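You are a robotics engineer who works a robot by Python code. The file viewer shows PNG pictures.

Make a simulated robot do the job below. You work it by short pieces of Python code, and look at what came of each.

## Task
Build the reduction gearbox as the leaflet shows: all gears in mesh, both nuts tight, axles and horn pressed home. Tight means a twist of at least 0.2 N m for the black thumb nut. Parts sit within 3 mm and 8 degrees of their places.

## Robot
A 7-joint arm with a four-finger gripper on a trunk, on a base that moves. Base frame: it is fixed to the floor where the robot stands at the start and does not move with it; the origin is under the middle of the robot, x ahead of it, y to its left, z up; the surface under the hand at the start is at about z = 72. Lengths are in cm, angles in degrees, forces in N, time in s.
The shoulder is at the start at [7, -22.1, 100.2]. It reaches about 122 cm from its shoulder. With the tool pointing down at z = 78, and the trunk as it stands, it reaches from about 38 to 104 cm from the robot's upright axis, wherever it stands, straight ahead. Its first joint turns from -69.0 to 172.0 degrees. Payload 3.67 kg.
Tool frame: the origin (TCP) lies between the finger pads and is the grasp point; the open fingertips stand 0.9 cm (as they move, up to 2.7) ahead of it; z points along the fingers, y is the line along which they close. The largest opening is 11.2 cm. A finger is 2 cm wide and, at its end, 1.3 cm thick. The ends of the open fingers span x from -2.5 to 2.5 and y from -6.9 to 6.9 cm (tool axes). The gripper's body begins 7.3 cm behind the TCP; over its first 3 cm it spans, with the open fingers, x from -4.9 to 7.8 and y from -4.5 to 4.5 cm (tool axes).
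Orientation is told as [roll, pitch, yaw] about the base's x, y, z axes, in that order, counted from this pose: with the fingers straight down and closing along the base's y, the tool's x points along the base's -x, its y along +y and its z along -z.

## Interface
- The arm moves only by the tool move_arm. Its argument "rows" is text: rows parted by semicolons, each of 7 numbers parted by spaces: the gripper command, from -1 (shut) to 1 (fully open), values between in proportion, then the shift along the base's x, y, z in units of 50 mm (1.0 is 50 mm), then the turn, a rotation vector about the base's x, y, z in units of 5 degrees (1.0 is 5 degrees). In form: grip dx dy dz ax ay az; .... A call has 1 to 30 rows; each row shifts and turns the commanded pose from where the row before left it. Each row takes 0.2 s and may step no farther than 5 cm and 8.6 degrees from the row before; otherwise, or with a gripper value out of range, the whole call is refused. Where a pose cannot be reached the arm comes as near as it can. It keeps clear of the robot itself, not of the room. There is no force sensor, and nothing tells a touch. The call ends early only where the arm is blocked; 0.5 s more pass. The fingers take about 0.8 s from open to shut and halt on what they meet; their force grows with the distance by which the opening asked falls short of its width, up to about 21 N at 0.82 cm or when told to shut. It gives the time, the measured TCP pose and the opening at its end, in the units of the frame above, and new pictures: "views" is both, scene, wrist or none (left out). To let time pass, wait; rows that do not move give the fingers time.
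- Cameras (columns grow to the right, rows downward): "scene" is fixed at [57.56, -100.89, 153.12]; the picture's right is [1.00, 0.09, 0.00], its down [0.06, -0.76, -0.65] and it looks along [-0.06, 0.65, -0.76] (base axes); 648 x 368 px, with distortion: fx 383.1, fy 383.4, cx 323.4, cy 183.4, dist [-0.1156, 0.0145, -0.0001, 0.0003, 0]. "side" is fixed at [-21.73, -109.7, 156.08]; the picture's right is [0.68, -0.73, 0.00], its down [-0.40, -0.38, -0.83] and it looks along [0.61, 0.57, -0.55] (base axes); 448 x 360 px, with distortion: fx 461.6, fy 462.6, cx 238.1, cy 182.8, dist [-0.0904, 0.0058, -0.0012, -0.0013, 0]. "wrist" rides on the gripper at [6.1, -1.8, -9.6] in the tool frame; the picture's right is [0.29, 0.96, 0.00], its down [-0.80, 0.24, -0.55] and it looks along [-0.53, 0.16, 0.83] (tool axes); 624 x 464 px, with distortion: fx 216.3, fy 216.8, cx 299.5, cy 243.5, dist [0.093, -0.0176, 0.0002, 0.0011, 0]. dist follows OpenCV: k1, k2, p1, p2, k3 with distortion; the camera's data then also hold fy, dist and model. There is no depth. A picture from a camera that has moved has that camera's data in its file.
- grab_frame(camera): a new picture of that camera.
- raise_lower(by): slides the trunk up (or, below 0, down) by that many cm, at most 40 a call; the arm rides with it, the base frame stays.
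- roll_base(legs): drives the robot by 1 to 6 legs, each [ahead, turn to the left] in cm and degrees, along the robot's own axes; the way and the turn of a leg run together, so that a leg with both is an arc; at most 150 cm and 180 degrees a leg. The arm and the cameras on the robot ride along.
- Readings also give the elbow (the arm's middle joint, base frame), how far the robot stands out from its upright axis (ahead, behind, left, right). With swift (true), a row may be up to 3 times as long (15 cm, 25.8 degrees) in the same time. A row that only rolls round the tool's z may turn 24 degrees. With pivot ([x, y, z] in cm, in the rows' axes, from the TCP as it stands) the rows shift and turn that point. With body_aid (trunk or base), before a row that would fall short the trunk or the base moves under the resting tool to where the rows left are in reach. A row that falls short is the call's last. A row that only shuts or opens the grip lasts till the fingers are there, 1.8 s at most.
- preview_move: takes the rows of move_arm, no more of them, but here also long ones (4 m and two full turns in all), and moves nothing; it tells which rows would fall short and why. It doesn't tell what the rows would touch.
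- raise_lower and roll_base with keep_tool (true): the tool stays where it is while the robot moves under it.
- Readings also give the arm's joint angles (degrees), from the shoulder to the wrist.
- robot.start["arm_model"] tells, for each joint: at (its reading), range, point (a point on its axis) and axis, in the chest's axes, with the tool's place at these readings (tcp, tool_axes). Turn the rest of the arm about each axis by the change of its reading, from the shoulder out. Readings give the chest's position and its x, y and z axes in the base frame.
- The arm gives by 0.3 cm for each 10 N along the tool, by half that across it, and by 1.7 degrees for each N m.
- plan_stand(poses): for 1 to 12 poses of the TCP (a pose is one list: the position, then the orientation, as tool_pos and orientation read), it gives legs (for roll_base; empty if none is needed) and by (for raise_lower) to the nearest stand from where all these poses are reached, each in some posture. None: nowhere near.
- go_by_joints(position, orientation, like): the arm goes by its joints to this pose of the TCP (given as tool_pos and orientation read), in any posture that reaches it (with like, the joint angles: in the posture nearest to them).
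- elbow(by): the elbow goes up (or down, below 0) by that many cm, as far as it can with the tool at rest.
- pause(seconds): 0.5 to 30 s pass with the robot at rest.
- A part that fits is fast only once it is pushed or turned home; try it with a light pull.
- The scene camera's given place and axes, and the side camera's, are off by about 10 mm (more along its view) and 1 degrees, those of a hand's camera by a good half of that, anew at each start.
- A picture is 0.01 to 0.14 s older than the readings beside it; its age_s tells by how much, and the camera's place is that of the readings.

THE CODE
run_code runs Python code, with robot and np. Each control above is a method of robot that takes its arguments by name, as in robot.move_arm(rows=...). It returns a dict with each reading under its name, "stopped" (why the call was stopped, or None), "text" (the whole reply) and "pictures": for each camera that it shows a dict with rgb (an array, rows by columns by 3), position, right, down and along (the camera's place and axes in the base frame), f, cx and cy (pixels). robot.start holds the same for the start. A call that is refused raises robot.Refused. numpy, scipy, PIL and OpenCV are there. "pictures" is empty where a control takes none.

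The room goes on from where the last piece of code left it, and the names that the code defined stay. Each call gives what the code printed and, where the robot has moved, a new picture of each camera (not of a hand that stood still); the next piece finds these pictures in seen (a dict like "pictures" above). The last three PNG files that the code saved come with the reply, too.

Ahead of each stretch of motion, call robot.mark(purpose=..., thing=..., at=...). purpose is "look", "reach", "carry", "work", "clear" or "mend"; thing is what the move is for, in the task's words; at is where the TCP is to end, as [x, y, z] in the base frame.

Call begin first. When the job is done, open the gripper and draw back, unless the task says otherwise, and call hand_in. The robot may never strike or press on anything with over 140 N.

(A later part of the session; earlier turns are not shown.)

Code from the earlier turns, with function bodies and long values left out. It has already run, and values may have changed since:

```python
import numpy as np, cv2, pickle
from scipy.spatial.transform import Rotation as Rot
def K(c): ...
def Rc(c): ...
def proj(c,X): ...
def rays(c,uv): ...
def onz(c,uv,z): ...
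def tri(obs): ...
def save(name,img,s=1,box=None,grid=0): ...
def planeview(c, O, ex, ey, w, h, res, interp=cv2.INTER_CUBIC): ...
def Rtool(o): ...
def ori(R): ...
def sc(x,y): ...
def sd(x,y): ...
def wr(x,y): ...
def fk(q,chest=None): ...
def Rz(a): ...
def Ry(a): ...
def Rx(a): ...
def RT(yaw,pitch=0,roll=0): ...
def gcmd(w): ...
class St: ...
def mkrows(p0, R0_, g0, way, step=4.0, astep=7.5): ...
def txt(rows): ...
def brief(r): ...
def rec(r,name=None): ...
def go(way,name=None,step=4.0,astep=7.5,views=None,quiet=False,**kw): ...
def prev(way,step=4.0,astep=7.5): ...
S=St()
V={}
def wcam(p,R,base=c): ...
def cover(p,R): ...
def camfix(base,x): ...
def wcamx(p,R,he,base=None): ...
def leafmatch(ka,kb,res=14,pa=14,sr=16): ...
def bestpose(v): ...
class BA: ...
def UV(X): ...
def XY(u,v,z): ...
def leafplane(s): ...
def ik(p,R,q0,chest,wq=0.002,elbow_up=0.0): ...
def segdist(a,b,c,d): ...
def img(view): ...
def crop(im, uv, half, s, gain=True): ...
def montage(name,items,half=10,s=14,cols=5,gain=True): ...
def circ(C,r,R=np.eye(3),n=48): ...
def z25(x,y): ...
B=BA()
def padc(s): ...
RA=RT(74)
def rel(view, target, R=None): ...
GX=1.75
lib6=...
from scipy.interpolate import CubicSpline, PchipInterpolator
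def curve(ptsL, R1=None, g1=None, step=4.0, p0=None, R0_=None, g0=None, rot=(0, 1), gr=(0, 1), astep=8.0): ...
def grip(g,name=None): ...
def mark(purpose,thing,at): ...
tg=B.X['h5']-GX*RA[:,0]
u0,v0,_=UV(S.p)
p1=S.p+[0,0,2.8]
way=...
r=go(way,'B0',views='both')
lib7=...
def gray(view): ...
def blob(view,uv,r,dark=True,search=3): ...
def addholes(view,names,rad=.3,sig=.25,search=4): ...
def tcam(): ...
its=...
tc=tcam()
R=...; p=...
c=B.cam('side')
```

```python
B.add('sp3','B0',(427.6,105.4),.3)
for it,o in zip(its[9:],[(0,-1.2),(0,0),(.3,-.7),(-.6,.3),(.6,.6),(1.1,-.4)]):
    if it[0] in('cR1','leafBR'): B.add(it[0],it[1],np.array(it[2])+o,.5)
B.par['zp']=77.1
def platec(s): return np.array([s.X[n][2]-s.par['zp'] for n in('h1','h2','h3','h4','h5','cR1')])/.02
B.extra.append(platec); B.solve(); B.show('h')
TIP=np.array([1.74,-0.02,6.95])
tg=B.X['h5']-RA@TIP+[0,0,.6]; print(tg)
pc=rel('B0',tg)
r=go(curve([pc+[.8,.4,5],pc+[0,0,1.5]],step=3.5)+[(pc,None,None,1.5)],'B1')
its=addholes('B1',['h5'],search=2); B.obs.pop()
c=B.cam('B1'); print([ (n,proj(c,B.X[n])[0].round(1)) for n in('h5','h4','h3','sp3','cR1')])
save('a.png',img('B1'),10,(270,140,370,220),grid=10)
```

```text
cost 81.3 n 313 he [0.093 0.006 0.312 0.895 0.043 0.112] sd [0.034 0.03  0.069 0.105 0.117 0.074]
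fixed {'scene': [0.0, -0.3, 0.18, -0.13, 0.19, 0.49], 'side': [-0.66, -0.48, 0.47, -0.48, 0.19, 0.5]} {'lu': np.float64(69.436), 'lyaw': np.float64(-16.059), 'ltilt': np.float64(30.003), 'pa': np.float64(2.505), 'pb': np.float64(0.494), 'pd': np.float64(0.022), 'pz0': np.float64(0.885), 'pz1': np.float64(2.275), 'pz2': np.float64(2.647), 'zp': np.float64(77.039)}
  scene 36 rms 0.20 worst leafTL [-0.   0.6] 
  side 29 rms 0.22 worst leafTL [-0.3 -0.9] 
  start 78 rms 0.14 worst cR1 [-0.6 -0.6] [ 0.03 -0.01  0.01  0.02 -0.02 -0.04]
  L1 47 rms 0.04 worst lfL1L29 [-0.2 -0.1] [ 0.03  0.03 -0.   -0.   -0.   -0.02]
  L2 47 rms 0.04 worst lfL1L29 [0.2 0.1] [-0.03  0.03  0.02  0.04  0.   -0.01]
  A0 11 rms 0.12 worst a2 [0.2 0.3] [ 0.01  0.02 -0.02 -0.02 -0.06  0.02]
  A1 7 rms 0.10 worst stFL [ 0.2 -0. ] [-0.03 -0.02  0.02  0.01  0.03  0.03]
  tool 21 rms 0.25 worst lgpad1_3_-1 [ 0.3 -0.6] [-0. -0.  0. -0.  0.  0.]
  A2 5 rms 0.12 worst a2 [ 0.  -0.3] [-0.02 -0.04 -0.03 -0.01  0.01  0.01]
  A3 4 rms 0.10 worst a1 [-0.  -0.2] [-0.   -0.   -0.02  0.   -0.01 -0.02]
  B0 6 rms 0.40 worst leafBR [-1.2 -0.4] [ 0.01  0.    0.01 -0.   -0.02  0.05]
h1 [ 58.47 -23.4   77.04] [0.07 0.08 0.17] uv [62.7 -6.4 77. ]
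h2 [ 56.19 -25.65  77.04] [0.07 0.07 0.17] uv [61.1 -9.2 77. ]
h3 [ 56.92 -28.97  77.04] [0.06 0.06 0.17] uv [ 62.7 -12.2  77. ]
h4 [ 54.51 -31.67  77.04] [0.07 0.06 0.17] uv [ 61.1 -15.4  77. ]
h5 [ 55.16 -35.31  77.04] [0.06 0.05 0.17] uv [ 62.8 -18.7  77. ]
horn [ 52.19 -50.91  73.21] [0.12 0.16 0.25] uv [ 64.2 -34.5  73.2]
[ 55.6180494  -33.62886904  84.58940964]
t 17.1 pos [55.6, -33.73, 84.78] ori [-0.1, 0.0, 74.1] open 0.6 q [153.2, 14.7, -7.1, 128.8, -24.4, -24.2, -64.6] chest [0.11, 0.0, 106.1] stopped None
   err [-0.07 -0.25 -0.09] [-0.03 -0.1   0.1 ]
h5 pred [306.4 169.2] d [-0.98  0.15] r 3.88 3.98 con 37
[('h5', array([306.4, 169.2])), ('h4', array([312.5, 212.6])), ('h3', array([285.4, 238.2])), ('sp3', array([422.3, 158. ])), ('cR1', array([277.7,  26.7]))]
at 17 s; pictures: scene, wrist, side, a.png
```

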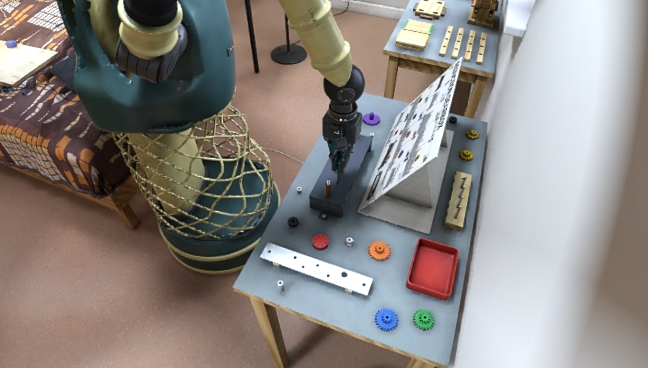

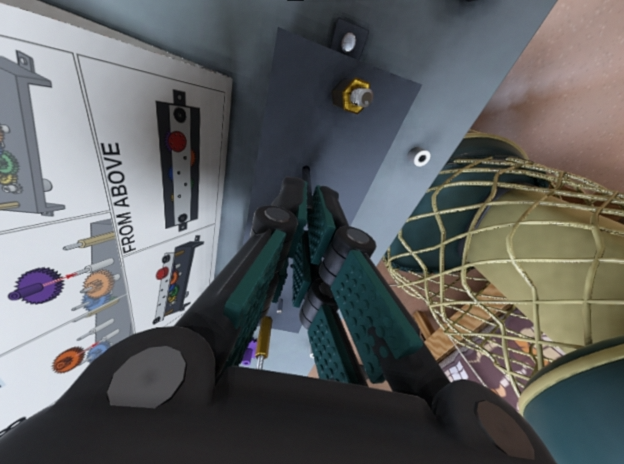

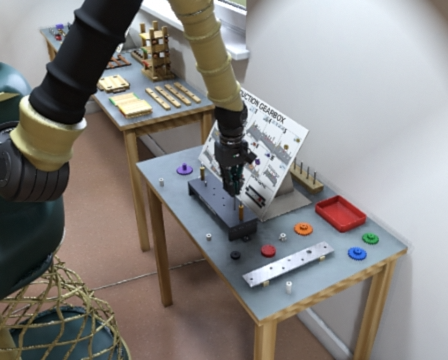

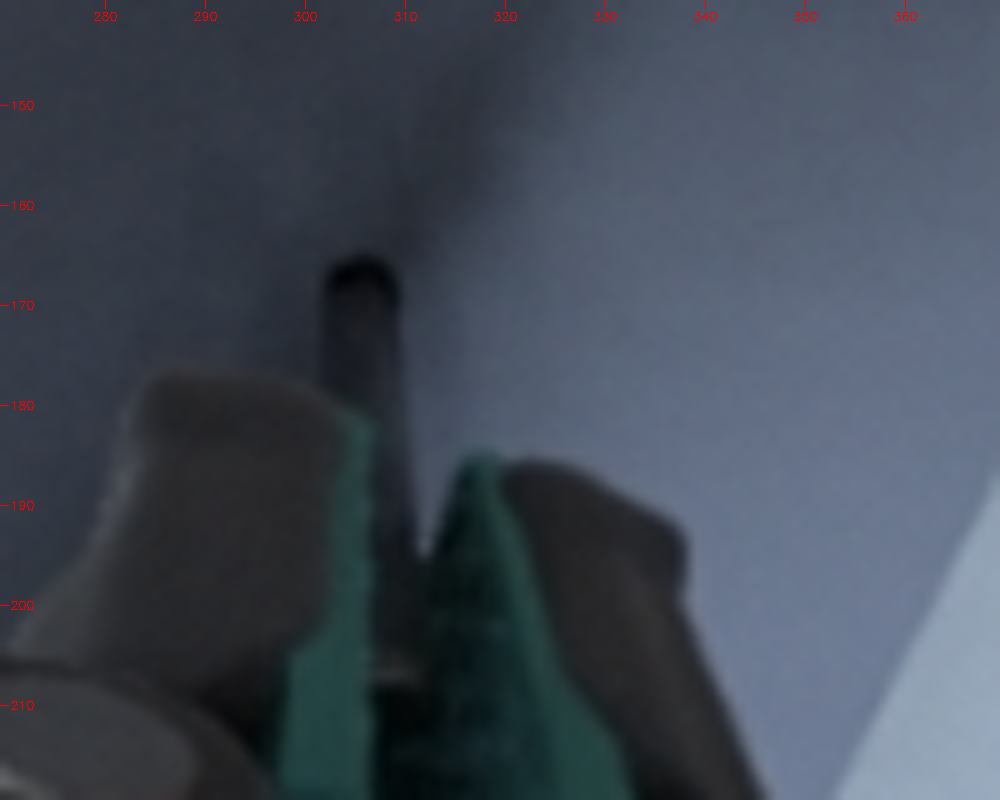

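```python
c=B.cam('B1'); c0=B.cam('B0')
its=[('sp3','B1',proj(c,B.X['sp3'])[0]),('cR1','B1',proj(c,B.X['cR1'])[0]),('cR2','B1',(421,84)),('studR','B1',(366,97)),('studR','B0',(402,36)),('motor','B1',proj(c,B.X['motor'])[0]),('screw','B1',(348.5,41)),('screw','B0',(379.5,17)),('h5','B1',(305.8,168.9)),('studL','B1',(261,366))]
montage('a.png',its,half=12,s=12)
def toolpt(uv,z):
    tc=tcam(); return onz(tc,uv,z)[0]
tip=toolpt((305.4,171.9),6.85); print('tip',tip)
p,R=B.pose('B1'); h=onz(c,(305.8,168.9),B.par['zp'])[0]; print('hole in tool',R.T@(h-p), 'world diff',h-(p+R@tip))
```

```text
tip [ 1.77154762 -0.02782631  6.85      ]
hole in tool [1.74299262 0.0330232  7.76204474] world diff [-0.0492282   0.04425747 -0.91211925]
at 17 s; pictures: a.png
```

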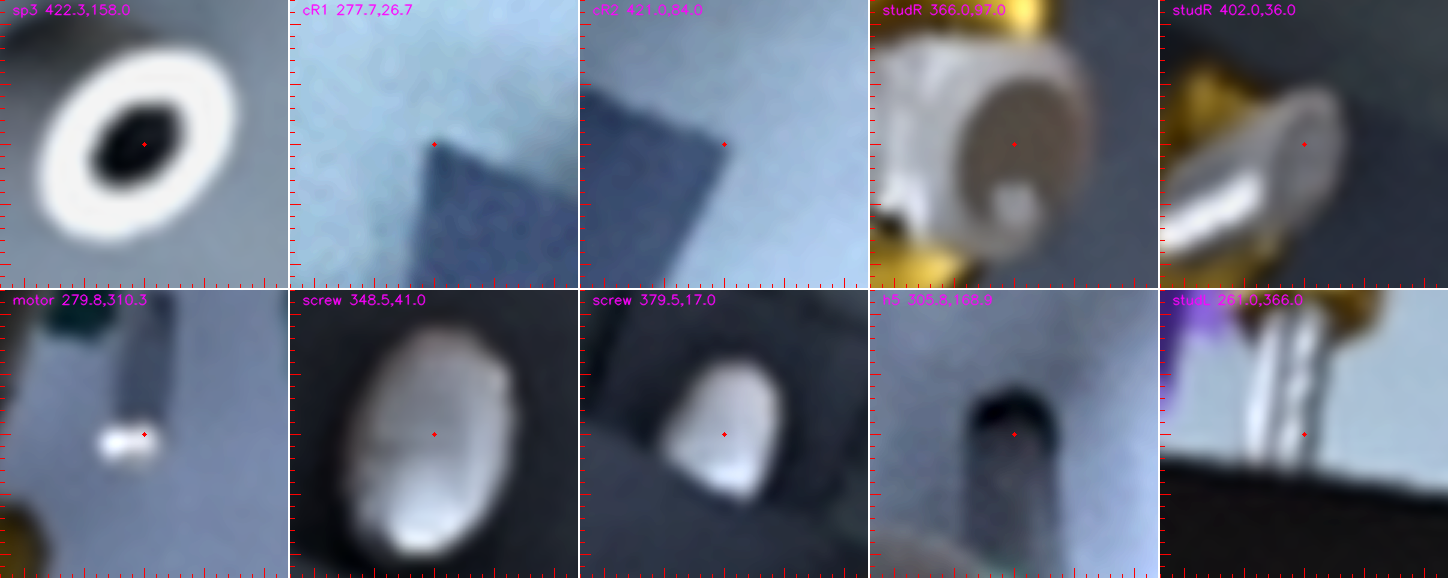

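```python
for it,o in zip(its,[(-.5,.1),(-.3,-.4),(.9,0),(.6,.7),(.3,0),(-1.1,1.2),None,None,(0,0),None]):
    if o: B.add(it[0],it[1],np.array(it[2])+o,.6 if it[0]=='motor' else .35)
B.add('cR2','B0',z25(1076,105),.7); B.add('studR','scene',sc(433,520),.7)
B.obs=[o for o in B.obs if not(o[0]=='leafBR' and o[1]=='B0')]
B.solve(verbose=False); print(B.par['zp'],B.he.round(3)); B.show('stud'); B.show('cR'); B.show('motor')
tip=toolpt((305.4,171.9),6.85); p,R=B.pose('B1'); d=B.X['h5']-(p+R@tip); print(d)
mark('work','axle',p+d-[0,0,1.5])
r=go([(S.p+[d[0],d[1],-.35],None,None,.5),(S.p+[d[0],d[1],d[2]+.1-.5],None,None,.3)],'B2')
print(B.pose('B2')[0]-p)
save('a.png',np.hstack([img('B1')[145:215,280:335],img('B2')[145:215,280:335]])*2,12)
```

```text
77.13077048544783 [0.093 0.005 0.337 0.936 0.039 0.118]
studR [ 53.13 -39.83  83.65] [0.07 0.05 0.18] uv [ 62.  -23.6  83.6]
cR1 [ 56.99 -42.65  77.13] [0.05 0.05 0.13] uv [ 66.5 -25.3  77.1]
cR2 [ 48.37 -40.27  77.2 ] [0.23 0.05 0.51] uv [ 57.6 -25.4  77.2]
motor [ 57.67 -20.7   78.8 ] [0.06 0.11 0.15] uv [61.1 -4.  78.8]
[-0.04979851  0.0406591  -0.829474  ]
t 18.4 pos [55.62, -33.6, 83.51] ori [0.0, 0.0, 74.1] open 0.6 q [151.8, 14.7, -7.1, 128.7, -24.6, -23.0, -64.4] chest [0.09, 0.0, 106.09] stopped None
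   err [-0.   -0.16 -0.13] [0.  0.  0.1]
[ 0.00539345  0.04049284 -1.23001851]
at 18 s; pictures: scene, wrist, side, a.png
```

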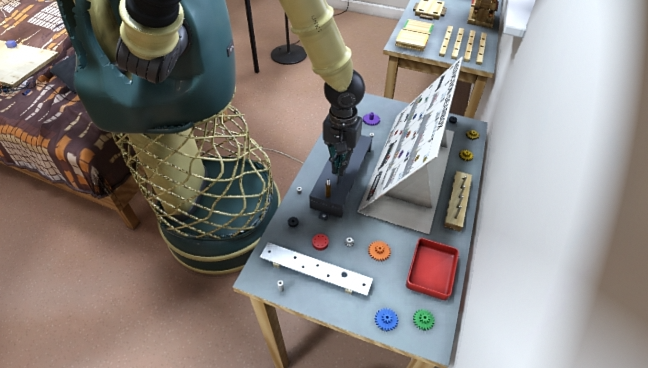

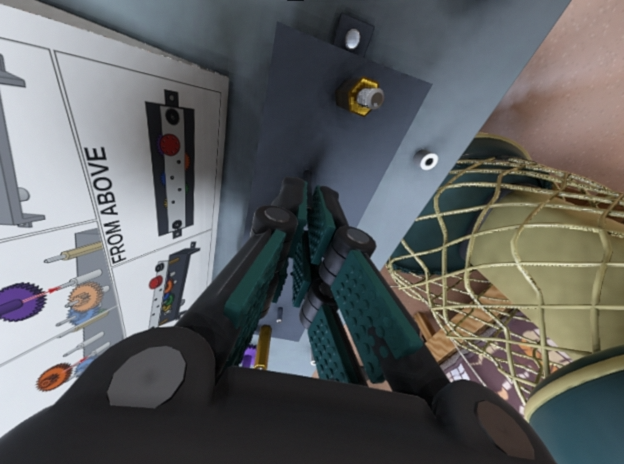

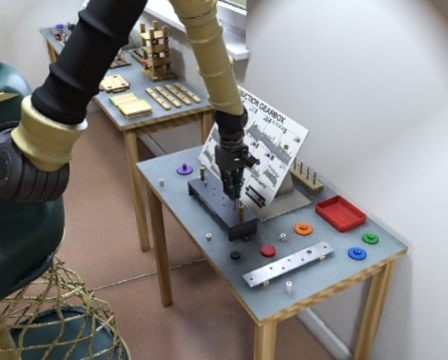

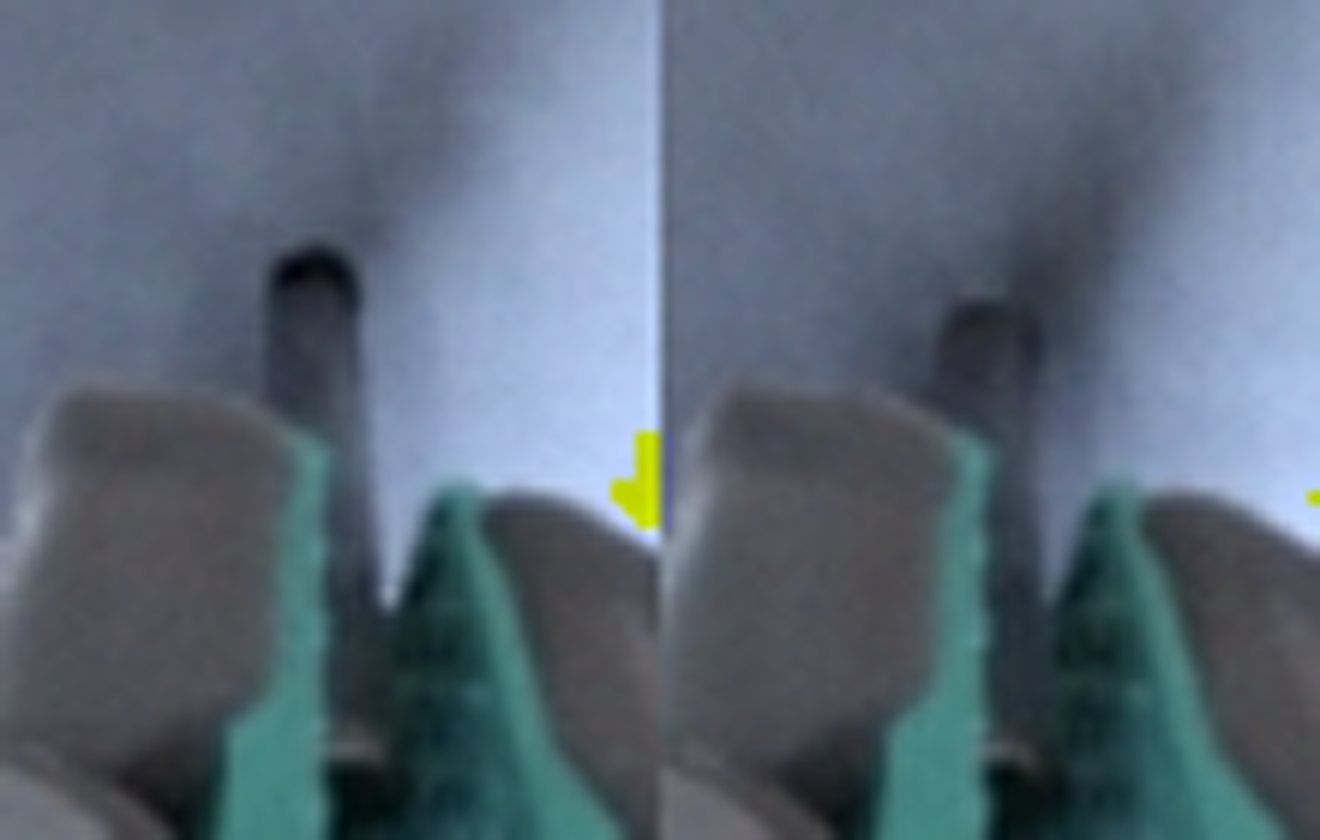

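```python
def gain2(a,k=2.): return np.clip(a.astype(float)*k,0,255).astype(np.uint8)
r=go([(S.p+[0,0,-1.2],None,None,.3)],'B3')
print(B.pose('B3')[0]-B.pose('B2')[0], 'tip depth',B.par['zp']-(B.pose('B3')[0][2]-6.95))
save('a.png',gain2(np.hstack([img(k)[160:220,285:330] for k in('B1','B2','B3')]),2.5),11)
```

```text
t 19.4 pos [55.65, -33.65, 82.92] ori [0.1, 0.6, 73.9] open 0.6 q [150.7, 14.1, -7.2, 128.6, -24.8, -22.1, -64.1] chest [-0.07, 0.05, 106.16] stopped None
   err [ 0.03 -0.21  0.48] [-0.55  0.26 -0.1 ]
[-0.02625146 -0.00147466 -0.68915347] tip depth 1.1893629137837252
at 19 s; pictures: scene, wrist, side, a.png
```

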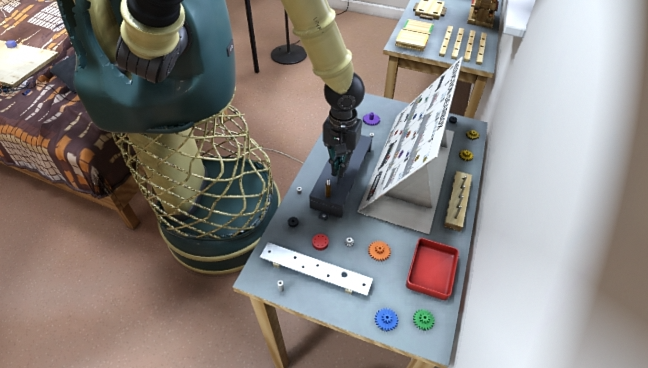

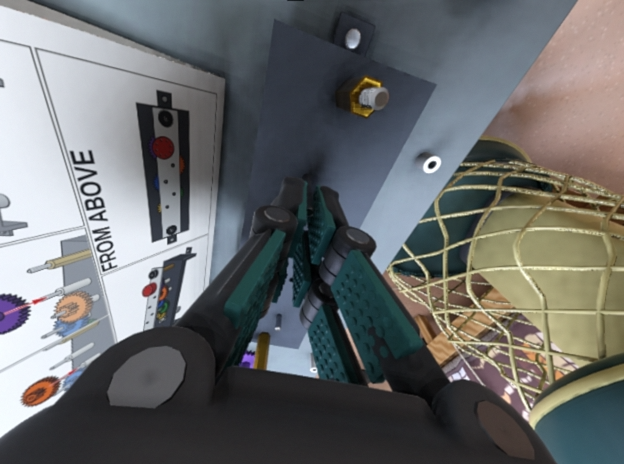

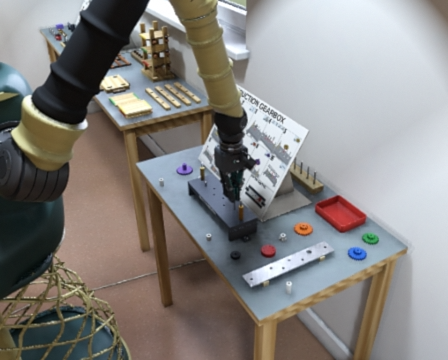

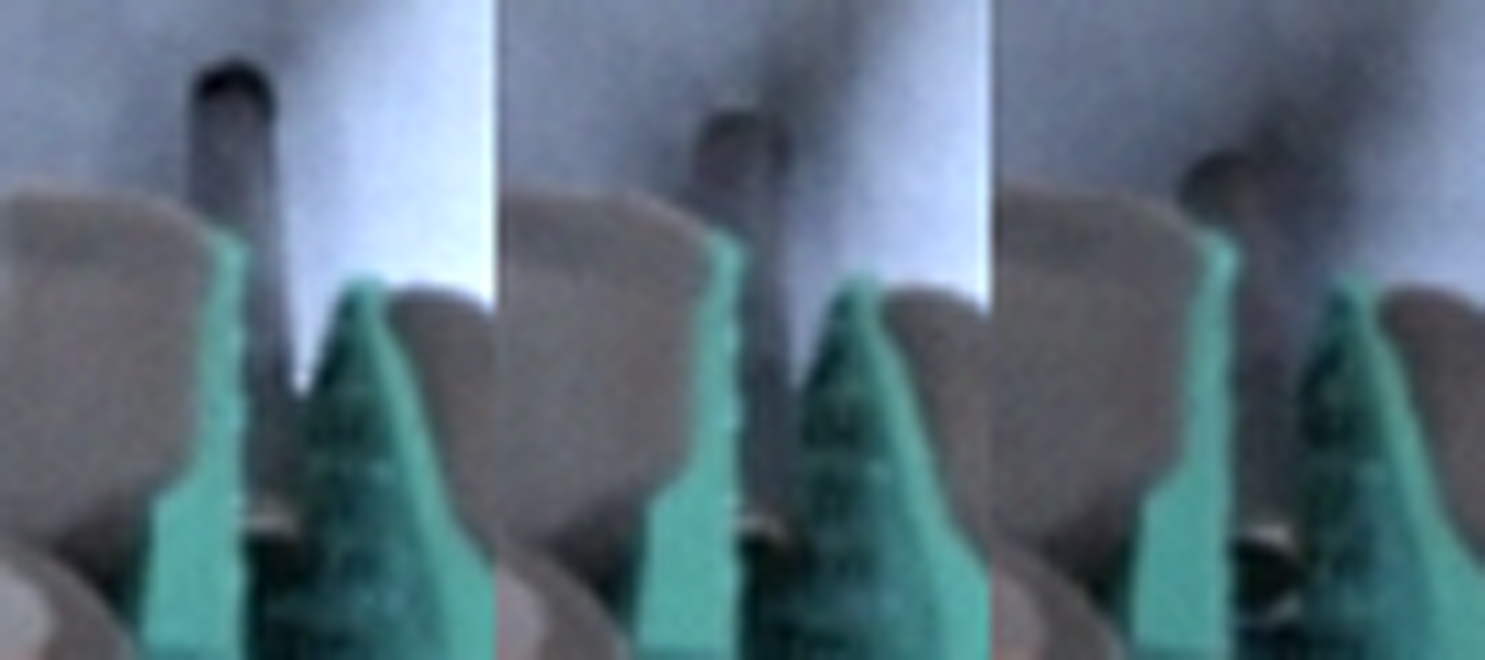

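```python
r=go([(S.p+[0,0,-.5],None,None,.25)],'B4')
print(B.pose('B4')[0]-B.pose('B3')[0], 'tip depth',B.par['zp']-(B.pose('B4')[0][2]-6.95))
save('a.png',gain2(np.hstack([img(k)[160:220,285:330] for k in('B2','B3','B4')]),2.5),11)
its=[]
for k in('B2','B3','B4'):
    c=B.cam(k); its+=[(n,k,proj(c,B.X[n])[0]) for n in('sp3','cR1','cR2','studR','motor')]
montage('b.png',its,half=12,s=12)
```

```text
t 20.1 pos [55.62, -33.64, 82.38] ori [0.0, 0.6, 73.9] open 0.6 q [150.1, 14.1, -7.2, 128.6, -24.9, -21.5, -64.0] chest [-0.08, 0.04, 106.14] stopped None
   err [-0.   -0.2   0.44] [-0.58  0.17 -0.1 ]
[-0.04079653 -0.00637464 -0.50247552] tip depth 1.6918384289903798
at 20 s; pictures: scene, wrist, side, a.png, b.png
```

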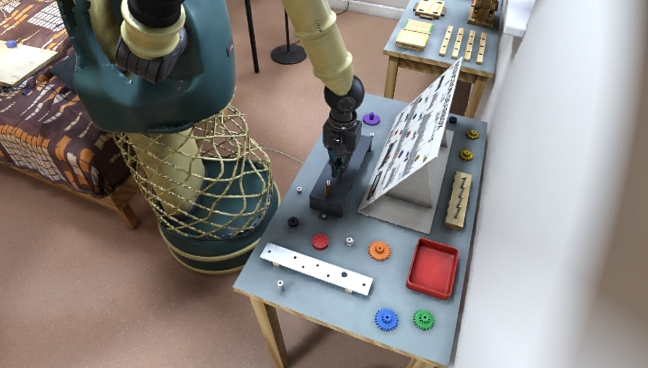

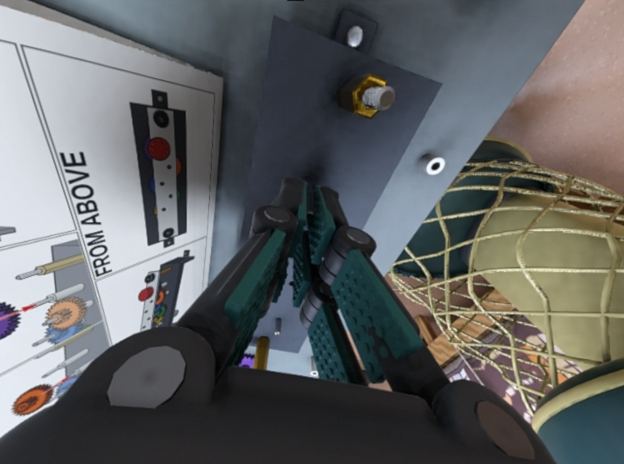

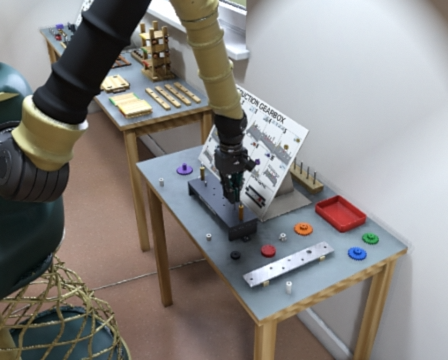

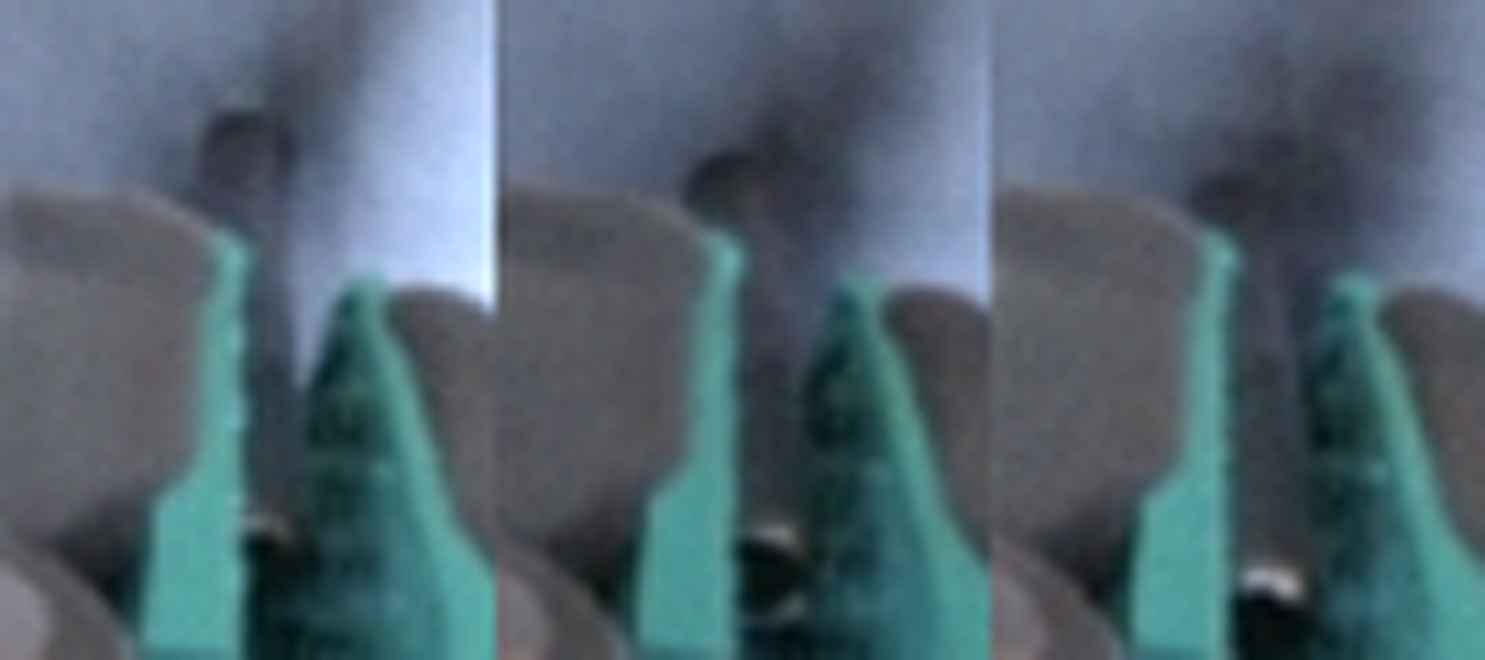

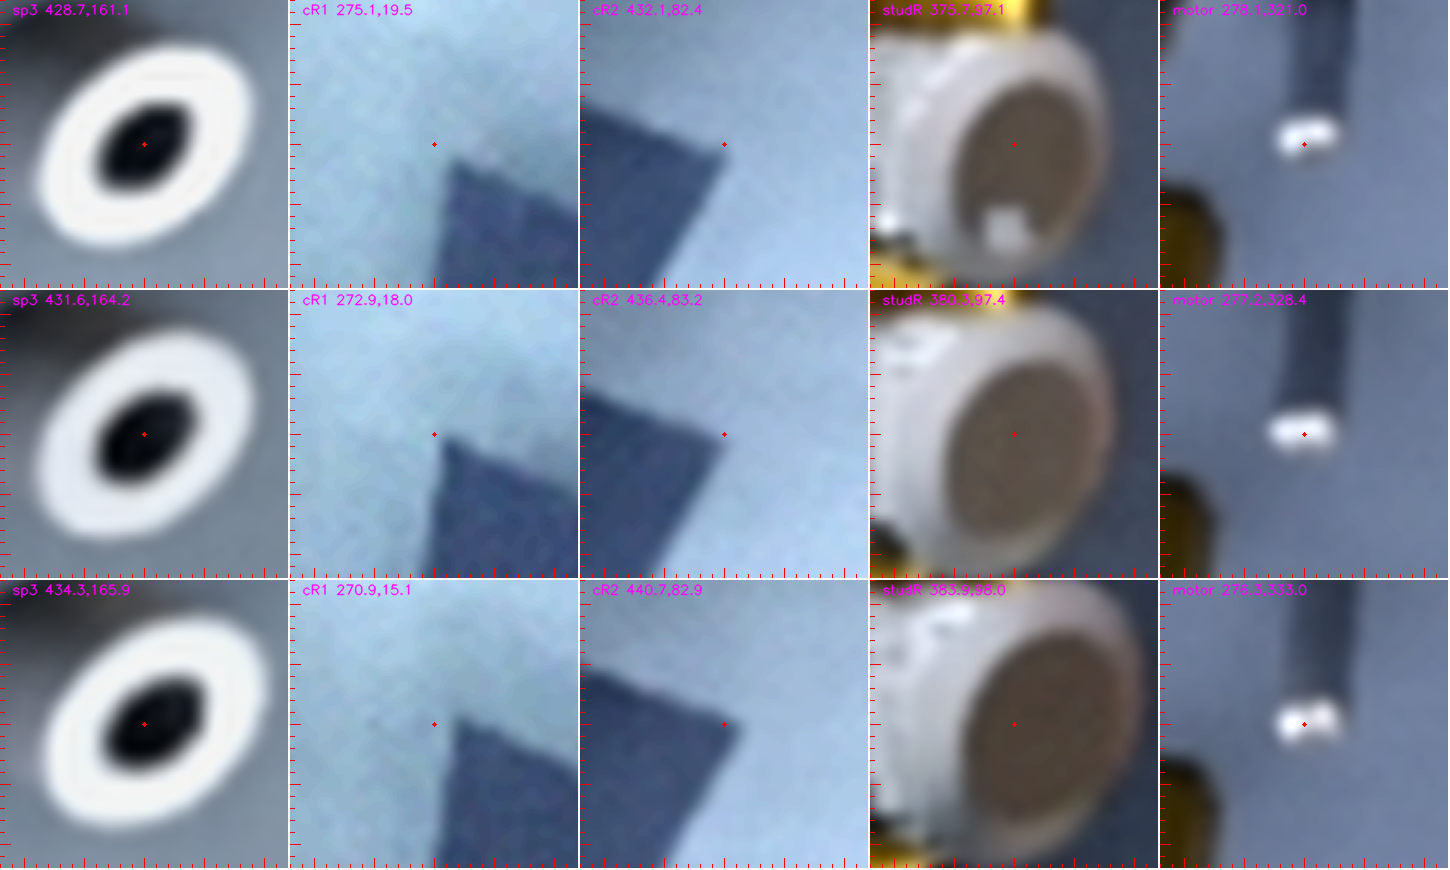

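```python
for it,o in zip(its,[(0,.3),(1.7,1.2),(.8,.9),(.5,1.7),None,(.2,.4),(.7,0),(.6,.2),(.8,1.5),None,(.9,0),(1.8,-.4),(2,.3),(2.4,.4),None]):
    if o: B.add(it[0],it[1],np.array(it[2])+o,.35)
B.solve(verbose=False); print(B.par['zp'],[B.pose(k)[0].round(2) for k in('B1','B2','B3','B4')])
mark('work','axle',S.p+[0,0,1.5])
p0=S.p.copy()
r=go([(p0+[0,0,.45],None,gcmd(1.6)),(None,None,None),(None,None,None),(p0+[0,0,3.7]-.3*RA[:,0],None,None,1.7)],'B5')
c=B.cam('B5'); top=B.X['h5']+[0,0,5.1]
its=[(n,'B5',proj(c,B.X[n])[0]) for n in('sp3','cR1','cR2','studR')]+[('top','B5',proj(c,top)[0],[proj(c,circ(top-[0,0,.1],.3)),proj(c,circ(B.X['h5'],.3))])]
montage('b.png',its,half=12,s=12); save('a.png',gain2(img('B5')),8,(260,140,360,250),grid=10)
```

```text
77.13198693110938 [array([ 55.67, -33.64,  84.81]), array([ 55.72, -33.64,  83.62]), array([ 55.67, -33.63,  82.87]), array([ 55.67, -33.61,  82.37])]
t 21.6 pos [55.78, -33.36, 85.43] ori [0.0, -0.1, 73.9] open 1.59 q [153.9, 14.7, -6.7, 128.7, -24.4, -25.0, -64.3] chest [0.12, -0.13, 106.17] stopped None
   err [ 0.07 -0.21 -0.21] [ 0.1  -0.03 -0.1 ]
at 22 s; pictures: scene, wrist, side, b.png, a.png
```

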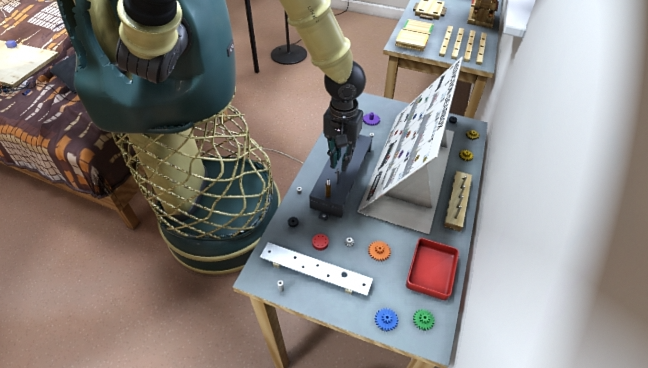

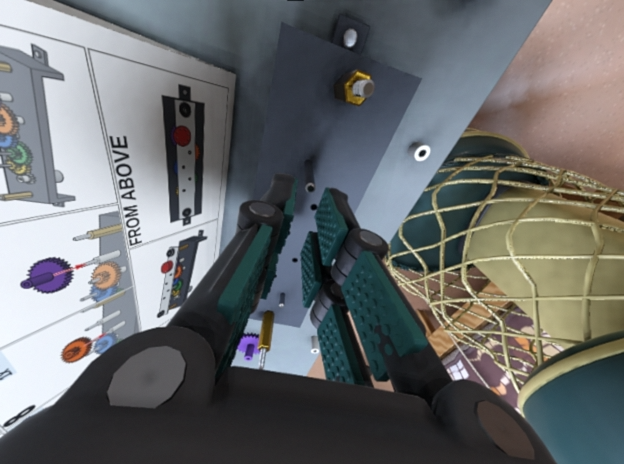

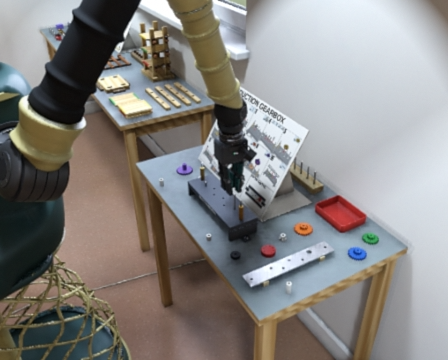

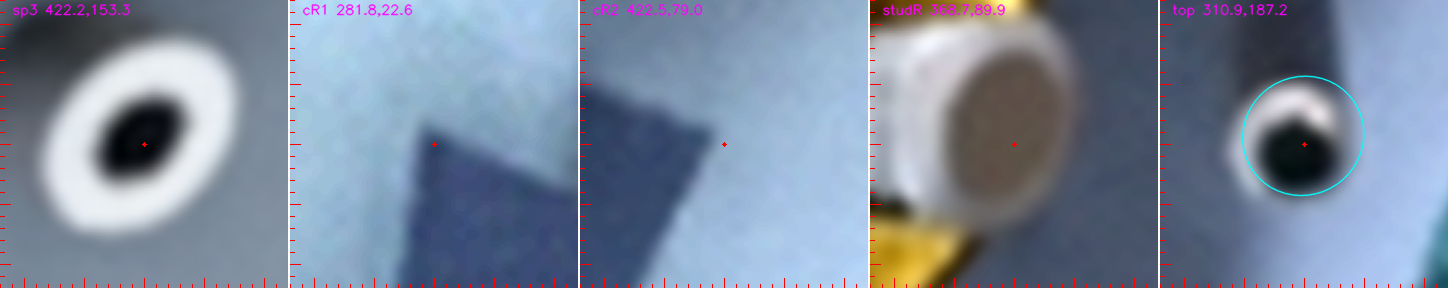

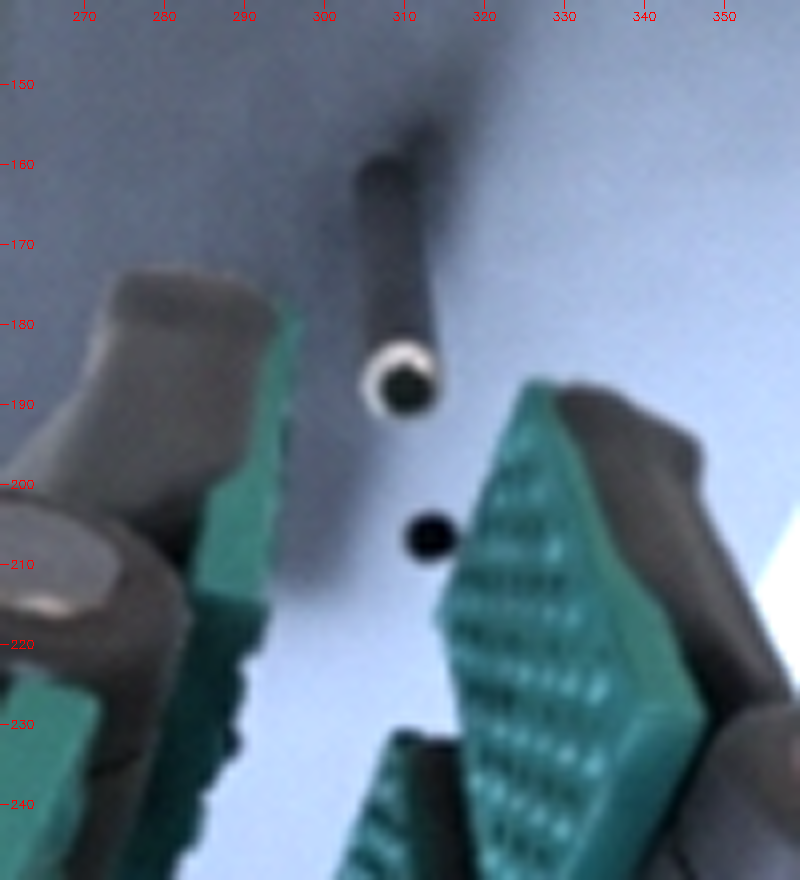

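```python
for it,o in zip(its,[(-.3,-.6),(-.9,-1.7),(-.6,-1.1),(-.8,-1.5)]): B.add(it[0],it[1],np.array(it[2])+o,.35)
addholes('B5',['h2'],sig=.3); B.add('h4','B5',(313.3,206.6),.3)
B.solve(verbose=False)
def axheight(view,hn,uv):
    c=B.cam(view); zs=np.arange(4,6.5,.01); e=proj(c,B.X[hn]+np.outer(zs,[0,0,1]))-np.array(uv); i=np.linalg.norm(e,axis=1).argmin(); return round(zs[i],2),e[i].round(2)
print('height',axheight('B5','h5',(310.3,188.0)),B.par['zp'],B.pose('B5')[0])
top=B.X['h5']+[0,0,5.2]
tg=top-RA@np.array([1.5,.65,2.7]); pc=rel('B5',tg); mark('work','axle',tg)
r=go([(pc+[0,0,.5],None,-1),(None,None,None),(pc+[0,0,-.6],None,None,.4)],'B6')
print('tip z',B.pose('B6')[0][2]-2.7-B.par['zp'])
r=go([(pc+[0,0,-1.3],None,None,.35)],'B7')
print('tip z',B.pose('B7')[0][2]-2.7-B.par['zp'])
```

```text
h2 pred [294.9 260. ] d [-0.43 -0.31] r 2.29 2.59 con 102
height (np.float64(5.34), array([-0.08,  0.01])) 77.14119054365557 [ 55.82646627 -33.37178031  85.42786559]
t 22.8 pos [56.09, -34.1, 84.91] ori [-0.1, 0.0, 73.9] open 0.01 q [153.1, 15.1, -7.2, 127.9, -24.8, -24.9, -64.6] chest [-0.08, 0.13, 106.27] stopped None
   err [-0.01 -0.26  0.26] [-0.03 -0.1  -0.1 ]
tip z 5.166275584380912
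t 23.4 pos [56.1, -34.08, 84.88] ori [-0.1, 0.6, 73.9] open 0.01 q [152.8, 14.7, -7.1, 127.8, -24.8, -25.0, -64.4] chest [-0.13, -0.0, 106.27] stopped None
   err [ 0.   -0.24  0.93] [-0.6   0.07 -0.1 ]
tip z 5.11945475521712
at 23 s; pictures: scene, wrist, side
```

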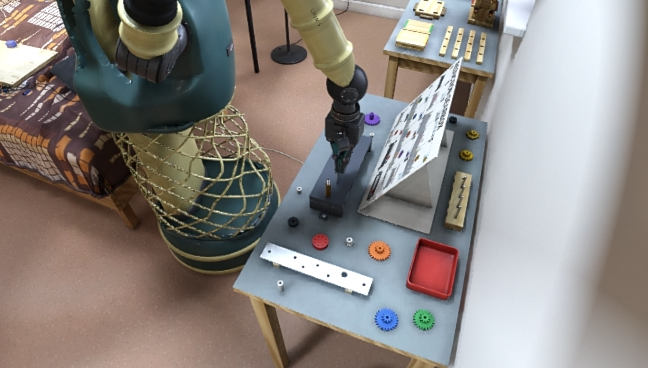

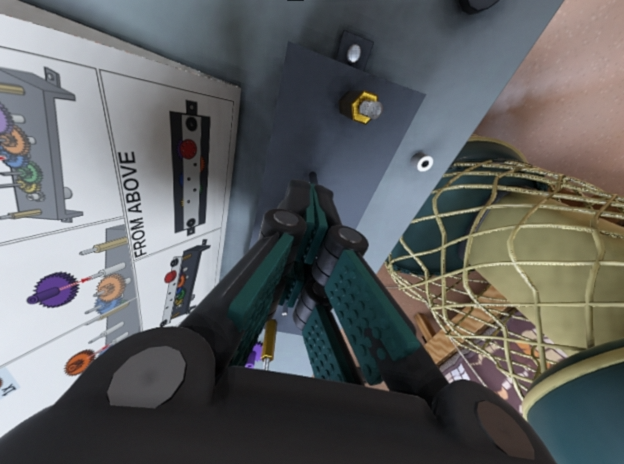

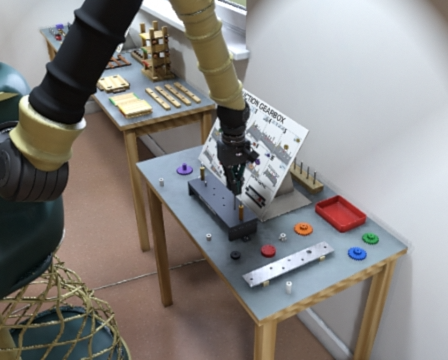

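```python
mark('clear','axle',S.p+[0,0,3])
r=go([(S.p+[0,0,1.7],None,None),(V['B5']['cp']+[0,0,.6],None,gcmd(1.8))],'B8')
def feat(view,names,half=12,s=12,name='b.png',extra=[]):
    c=B.cam(view); its=[(n,view,proj(c,B.X[n])[0]) for n in names]; montage(name,its+extra,half=half,s=s); return its
c=B.cam('B8'); top=B.X['h5']+[0,0,5.3]
its=feat('B8',['sp3','cR1','cR2','studR','h4','h2'],extra=[('top','B8',proj(c,top)[0],[proj(c,circ(top-[0,0,.1],.3)),proj(c,circ(B.X['h5'],.3))])])
```

```text
t 24.4 pos [55.83, -33.4, 86.3] ori [-0.2, -0.1, 73.9] open 1.83 q [154.7, 14.7, -6.8, 128.6, -24.0, -25.9, -64.6] chest [-0.01, -0.01, 106.19] stopped None
   err [ 0.12 -0.25  0.06] [ 0.04 -0.22 -0.1 ]
at 24 s; pictures: scene, wrist, side, b.png
```

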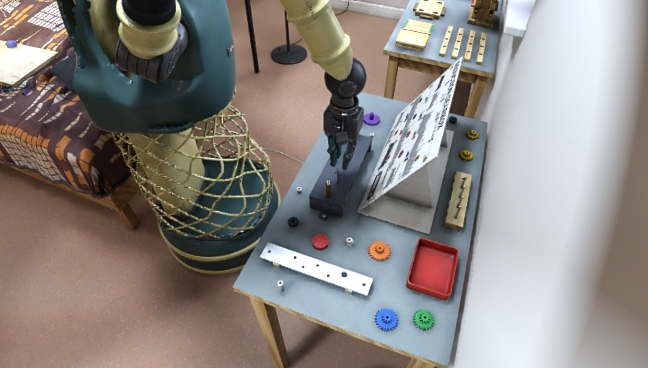

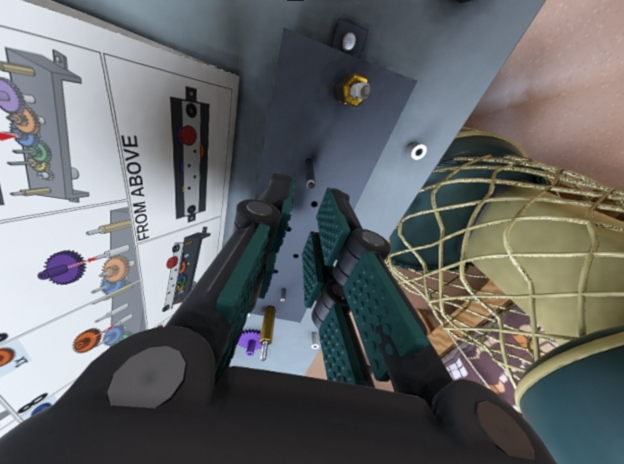

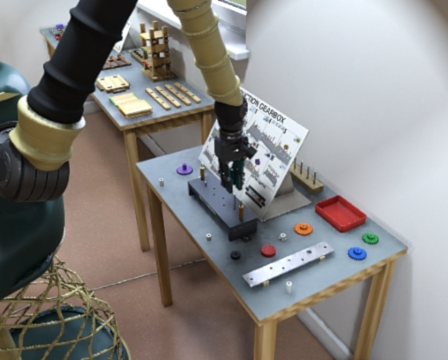

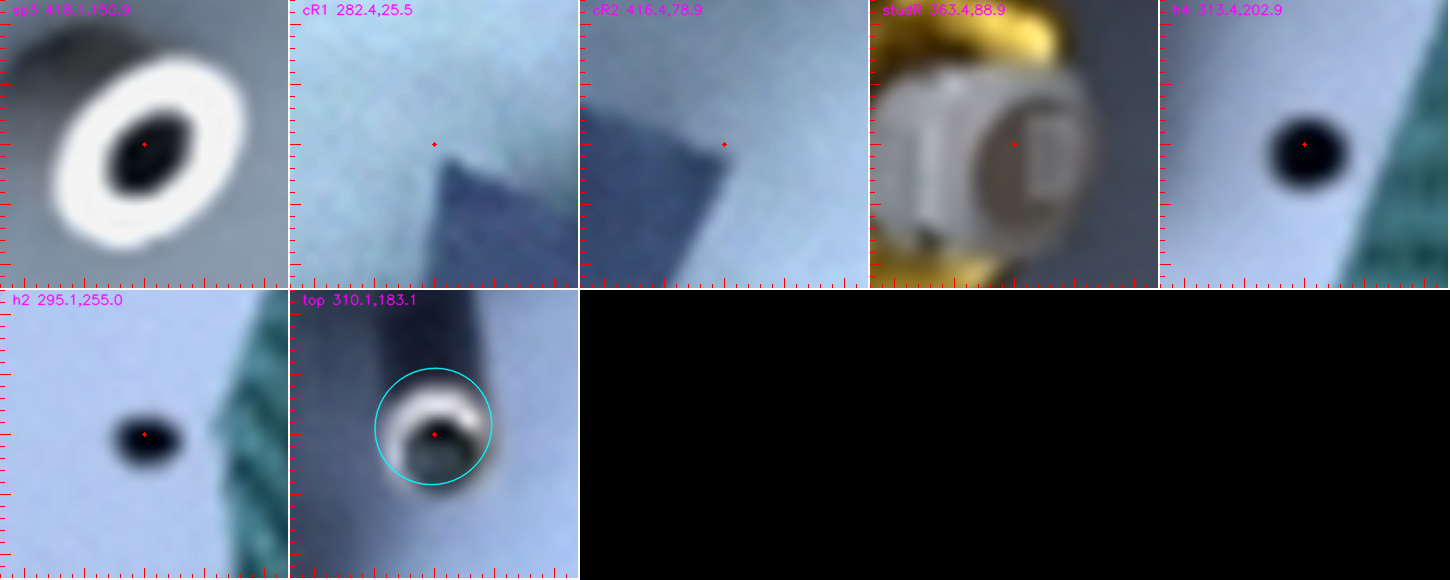

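```python
for it,o in zip(its,[(.4,.75),(.8,.8),(1.1,1.2),(1.2,1.6)]): B.add(it[0],it[1],np.array(it[2])+o,.35)
addholes('B8',['h4','h2'],sig=.25)
B.solve(verbose=True)
print('after',axheight('B8','h5',(310.5,184.7)),'before',axheight('B5','h5',(310.3,188.0)))
B.show('h'); B.show('stud'); B.show('motor')
for k,v in V.items():
    if 'cp' in v: p,R=B.pose(k); print(k,(p-v['cp']).round(2),Rot.from_matrix(R@v['cR'].T).as_rotvec(degrees=True).round(2),v['chest'][0])
```

```text
h4 pred [313.4 202.9] d [0.34 0.8 ] r 2.97 3.19 con 108
h2 pred [295.1 255. ] d [0.32 0.62] r 2.23 2.53 con 117
cost 89.0 n 371 he [0.093 0.002 0.328 0.924 0.03  0.108] sd [0.033 0.029 0.063 0.094 0.114 0.067]
fixed {'scene': [0.12, -0.14, 0.27, -0.08, 0.25, 0.42], 'side': [-0.49, -0.29, 0.53, -0.44, 0.18, 0.47]} {'lu': np.float64(69.475), 'lyaw': np.float64(-16.044), 'ltilt': np.float64(29.977), 'pa': np.float64(2.503), 'pb': np.float64(0.494), 'pd': np.float64(0.019), 'pz0': np.float64(0.892), 'pz1': np.float64(2.279), 'pz2': np.float64(2.649), 'zp': np.float64(77.15)}
  scene 37 rms 0.23 worst studR [-0. -1.] 
  side 29 rms 0.20 worst leafTL [-0.3 -0.9] 
  start 78 rms 0.16 worst cR1 [-0.4 -1.1] [ 0.02 -0.02  0.03  0.   -0.02 -0.05]
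  L1 47 rms 0.04 worst lfL1L29 [-0.2 -0.1] [ 0.03  0.03 -0.   -0.   -0.   -0.03]
  L2 47 rms 0.04 worst lfL1L29 [0.2 0.1] [-0.02  0.03  0.03  0.04 -0.   -0.01]
  A0 11 rms 0.11 worst a2 [0.2 0.3] [ 0.01  0.01 -0.01 -0.02 -0.05  0.03]
  A1 7 rms 0.10 worst stFL [ 0.2 -0. ] [-0.03 -0.02  0.02  0.01  0.03  0.03]
  tool 21 rms 0.25 worst lgpad1_1_-1 [-0.   0.6] [-0. -0.  0.  0.  0. -0.]
  A2 5 rms 0.11 worst a2 [ 0.  -0.2] [-0.03 -0.04 -0.03 -0.01  0.01  0.01]
  A3 4 rms 0.10 worst stFL [-0.1 -0.1] [-0.01  0.01 -0.01  0.   -0.   -0.03]
  B0 7 rms 0.11 worst studR [0.1 0.3] [ 0.    0.01 -0.02 -0.03 -0.02 -0.02]
  B1 6 rms 0.16 worst motor [ 0.3 -0.2] [-0.03  0.02  0.01 -0.03  0.04 -0.01]
  B2 4 rms 0.15 worst cR1 [-0.2 -0.1] [ 0.02 -0.03  0.05 -0.01 -0.04  0.  ]
  B3 4 rms 0.14 worst cR2 [0.2 0.3] [-0.   -0.01 -0.01  0.04  0.02 -0.  ]
  B4 4 rms 0.10 worst cR2 [-0.1 -0.2] [ 0.04  0.01 -0.01 -0.01 -0.02  0.02]
  B5 6 rms 0.08 worst cR2 [0.2 0. ] [-0.05  0.05 -0.    0.02  0.02  0.  ]
  B8 6 rms 0.08 worst cR2 [-0.2 -0.1] [ 0.03 -0.04 -0.04  0.02 -0.    0.05]
after (np.float64(5.38), array([ 0.37, -0.04])) before (np.float64(5.34), array([-0.09, -0.02]))
h1 [ 58.49 -23.44  77.15] [0.05 0.07 0.1 ] uv [62.7 -6.4 77.2]
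h2 [ 56.21 -25.68  77.15] [0.03 0.06 0.1 ] uv [61.1 -9.2 77.1]
h3 [ 56.93 -29.    77.15] [0.04 0.05 0.1 ] uv [ 62.7 -12.2  77.1]
h4 [ 54.54 -31.68  77.15] [0.03 0.04 0.1 ] uv [ 61.2 -15.4  77.2]
h5 [ 55.17 -35.31  77.15] [0.03 0.04 0.1 ] uv [ 62.8 -18.7  77.1]
horn [ 52.21 -50.88  73.34] [0.11 0.15 0.22] uv [ 64.2 -34.5  73.3]
studR [ 53.11 -39.82  83.69] [0.05 0.03 0.15] uv [ 62.  -23.6  83.7]
motor [ 57.65 -20.69  78.8 ] [0.05 0.1  0.14] uv [61.1 -4.  78.8]
start [ 0.03  0.04 -0.01] [-0.05 -0.05 -0.06] [ 3.0000e-02 -7.0000e-02  1.0014e+02]
L1 [-0.19 -0.06 -0.  ] [ 0.04  0.21 -0.21] [-0.0000e+00 -8.0000e-02  1.0015e+02]
L2 [ 0.08 -0.24 -0.07] [ 0.18  0.23 -0.19] [ 3.0000e-02 -6.0000e-02  1.0014e+02]
A0 [ 0.04 -0.22 -0.03] [-0.22 -0.17  0.16] [-3.0000e-02 -1.1000e-01  1.0617e+02]
A1 [-0.08 -0.06  0.  ] [ 0.14 -0.16  0.02] [-2.0000e-02 -1.0000e-01  1.0618e+02]
A2 [-0.03 -0.23  0.03] [ 0.23 -0.02  0.07] [ 3.0000e-02 -7.0000e-02  1.0636e+02]
A3 [ 0.01 -0.27  0.03] [ 0.31 -0.12 -0.01] [ 5.0000e-02 -5.0000e-02  1.0635e+02]
A4 [ 0.03 -0.24 -0.01] [-0.03 -0.03  0.02] [ 6.0000e-02 -7.0000e-02  1.0635e+02]
B0 [-0.07 -0.14 -0.31] [ 0.   -0.08 -0.03] [  0.13   0.   106.1 ]
B1 [ 0.   -0.16 -0.05] [-0.02 -0.05 -0.03] [  0.11   0.   106.1 ]
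B2 [ 0.1 -0.2 -0. ] [ 0.02 -0.04  0.  ] [9.0000e-02 0.0000e+00 1.0609e+02]
B3 [ 0.05 -0.19  0.44] [-0.44  0.17 -0.07] [-7.0000e-02  5.0000e-02  1.0616e+02]
B4 [ 0.05 -0.17  0.44] [-0.46  0.11 -0.05] [-8.0000e-02  4.0000e-02  1.0614e+02]
B5 [ 0.11 -0.21 -0.2 ] [ 0.06 -0.13 -0.08] [  0.12  -0.13 106.17]
B6 [ 0.05 -0.23  0.36] [-0.14 -0.15 -0.16] [-8.0000e-02  1.3000e-01  1.0627e+02]
B7 [ 0.07 -0.21  1.01] [-0.6   0.01 -0.12] [ -0.13  -0.   106.27]
B8 [ 0.18 -0.28 -0.  ] [ 0.02 -0.21 -0.1 ] [-1.0000e-02 -1.0000e-02  1.0619e+02]
at 24 s; pictures: none, as the robot has not moved
```

```python
ERR_AX=np.array([0.01,-0.25,0.03])
def fetch_axle(an,name):
    tg=B.X[an]-GX*RA[:,0]; tg[2]=79.5; mark('reach','axle',tg); pc=tg-ERR_AX
    u0,v0,z0=UV(S.p); u1,v1,_=UV(pc); vm=lambda f:v0+(v1-v0)*f
    way=curve([XY(u0+.5,v0,z0+5),XY(70,vm(.15),98),XY(79,vm(.4),104.5),XY(86,vm(.6),105),XY(u1-1.8,vm(.9),100.5),XY(u1,v1,92),XY(u1,v1,83)],R1=RA,g1=gcmd(1.8))+[(pc,None,gcmd(1.6),1.8)]
    r=go(way,name)
    c=B.cam(name); k=int(an[1]); names=[an]+(['a%d'%(k+1)] if k<5 else [])
    its=[(n,name,proj(c,B.X[n])[0],[proj(c,circ(B.X[n]-[0,0,.08],.3))]) for n in names]+[(n,name,proj(c,B.X[n])[0]) for n in('stFL','yA','bk2')]
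    montage('a.png',its,half=12,s=12); return its
its=fetch_axle('a2','C0')
```

```text
t 28.6 pos [89.42, -29.44, 79.2] ori [-0.2, -0.1, 73.9] open 1.64 q [123.5, 11.0, 6.3, 77.1, -15.4, -47.3, -69.1] chest [-0.02, -0.14, 106.28] stopped None
   err [-0.1  -0.24 -0.27] [ 0.04 -0.22 -0.1 ]
at 29 s; pictures: scene, wrist, side, a.png
```

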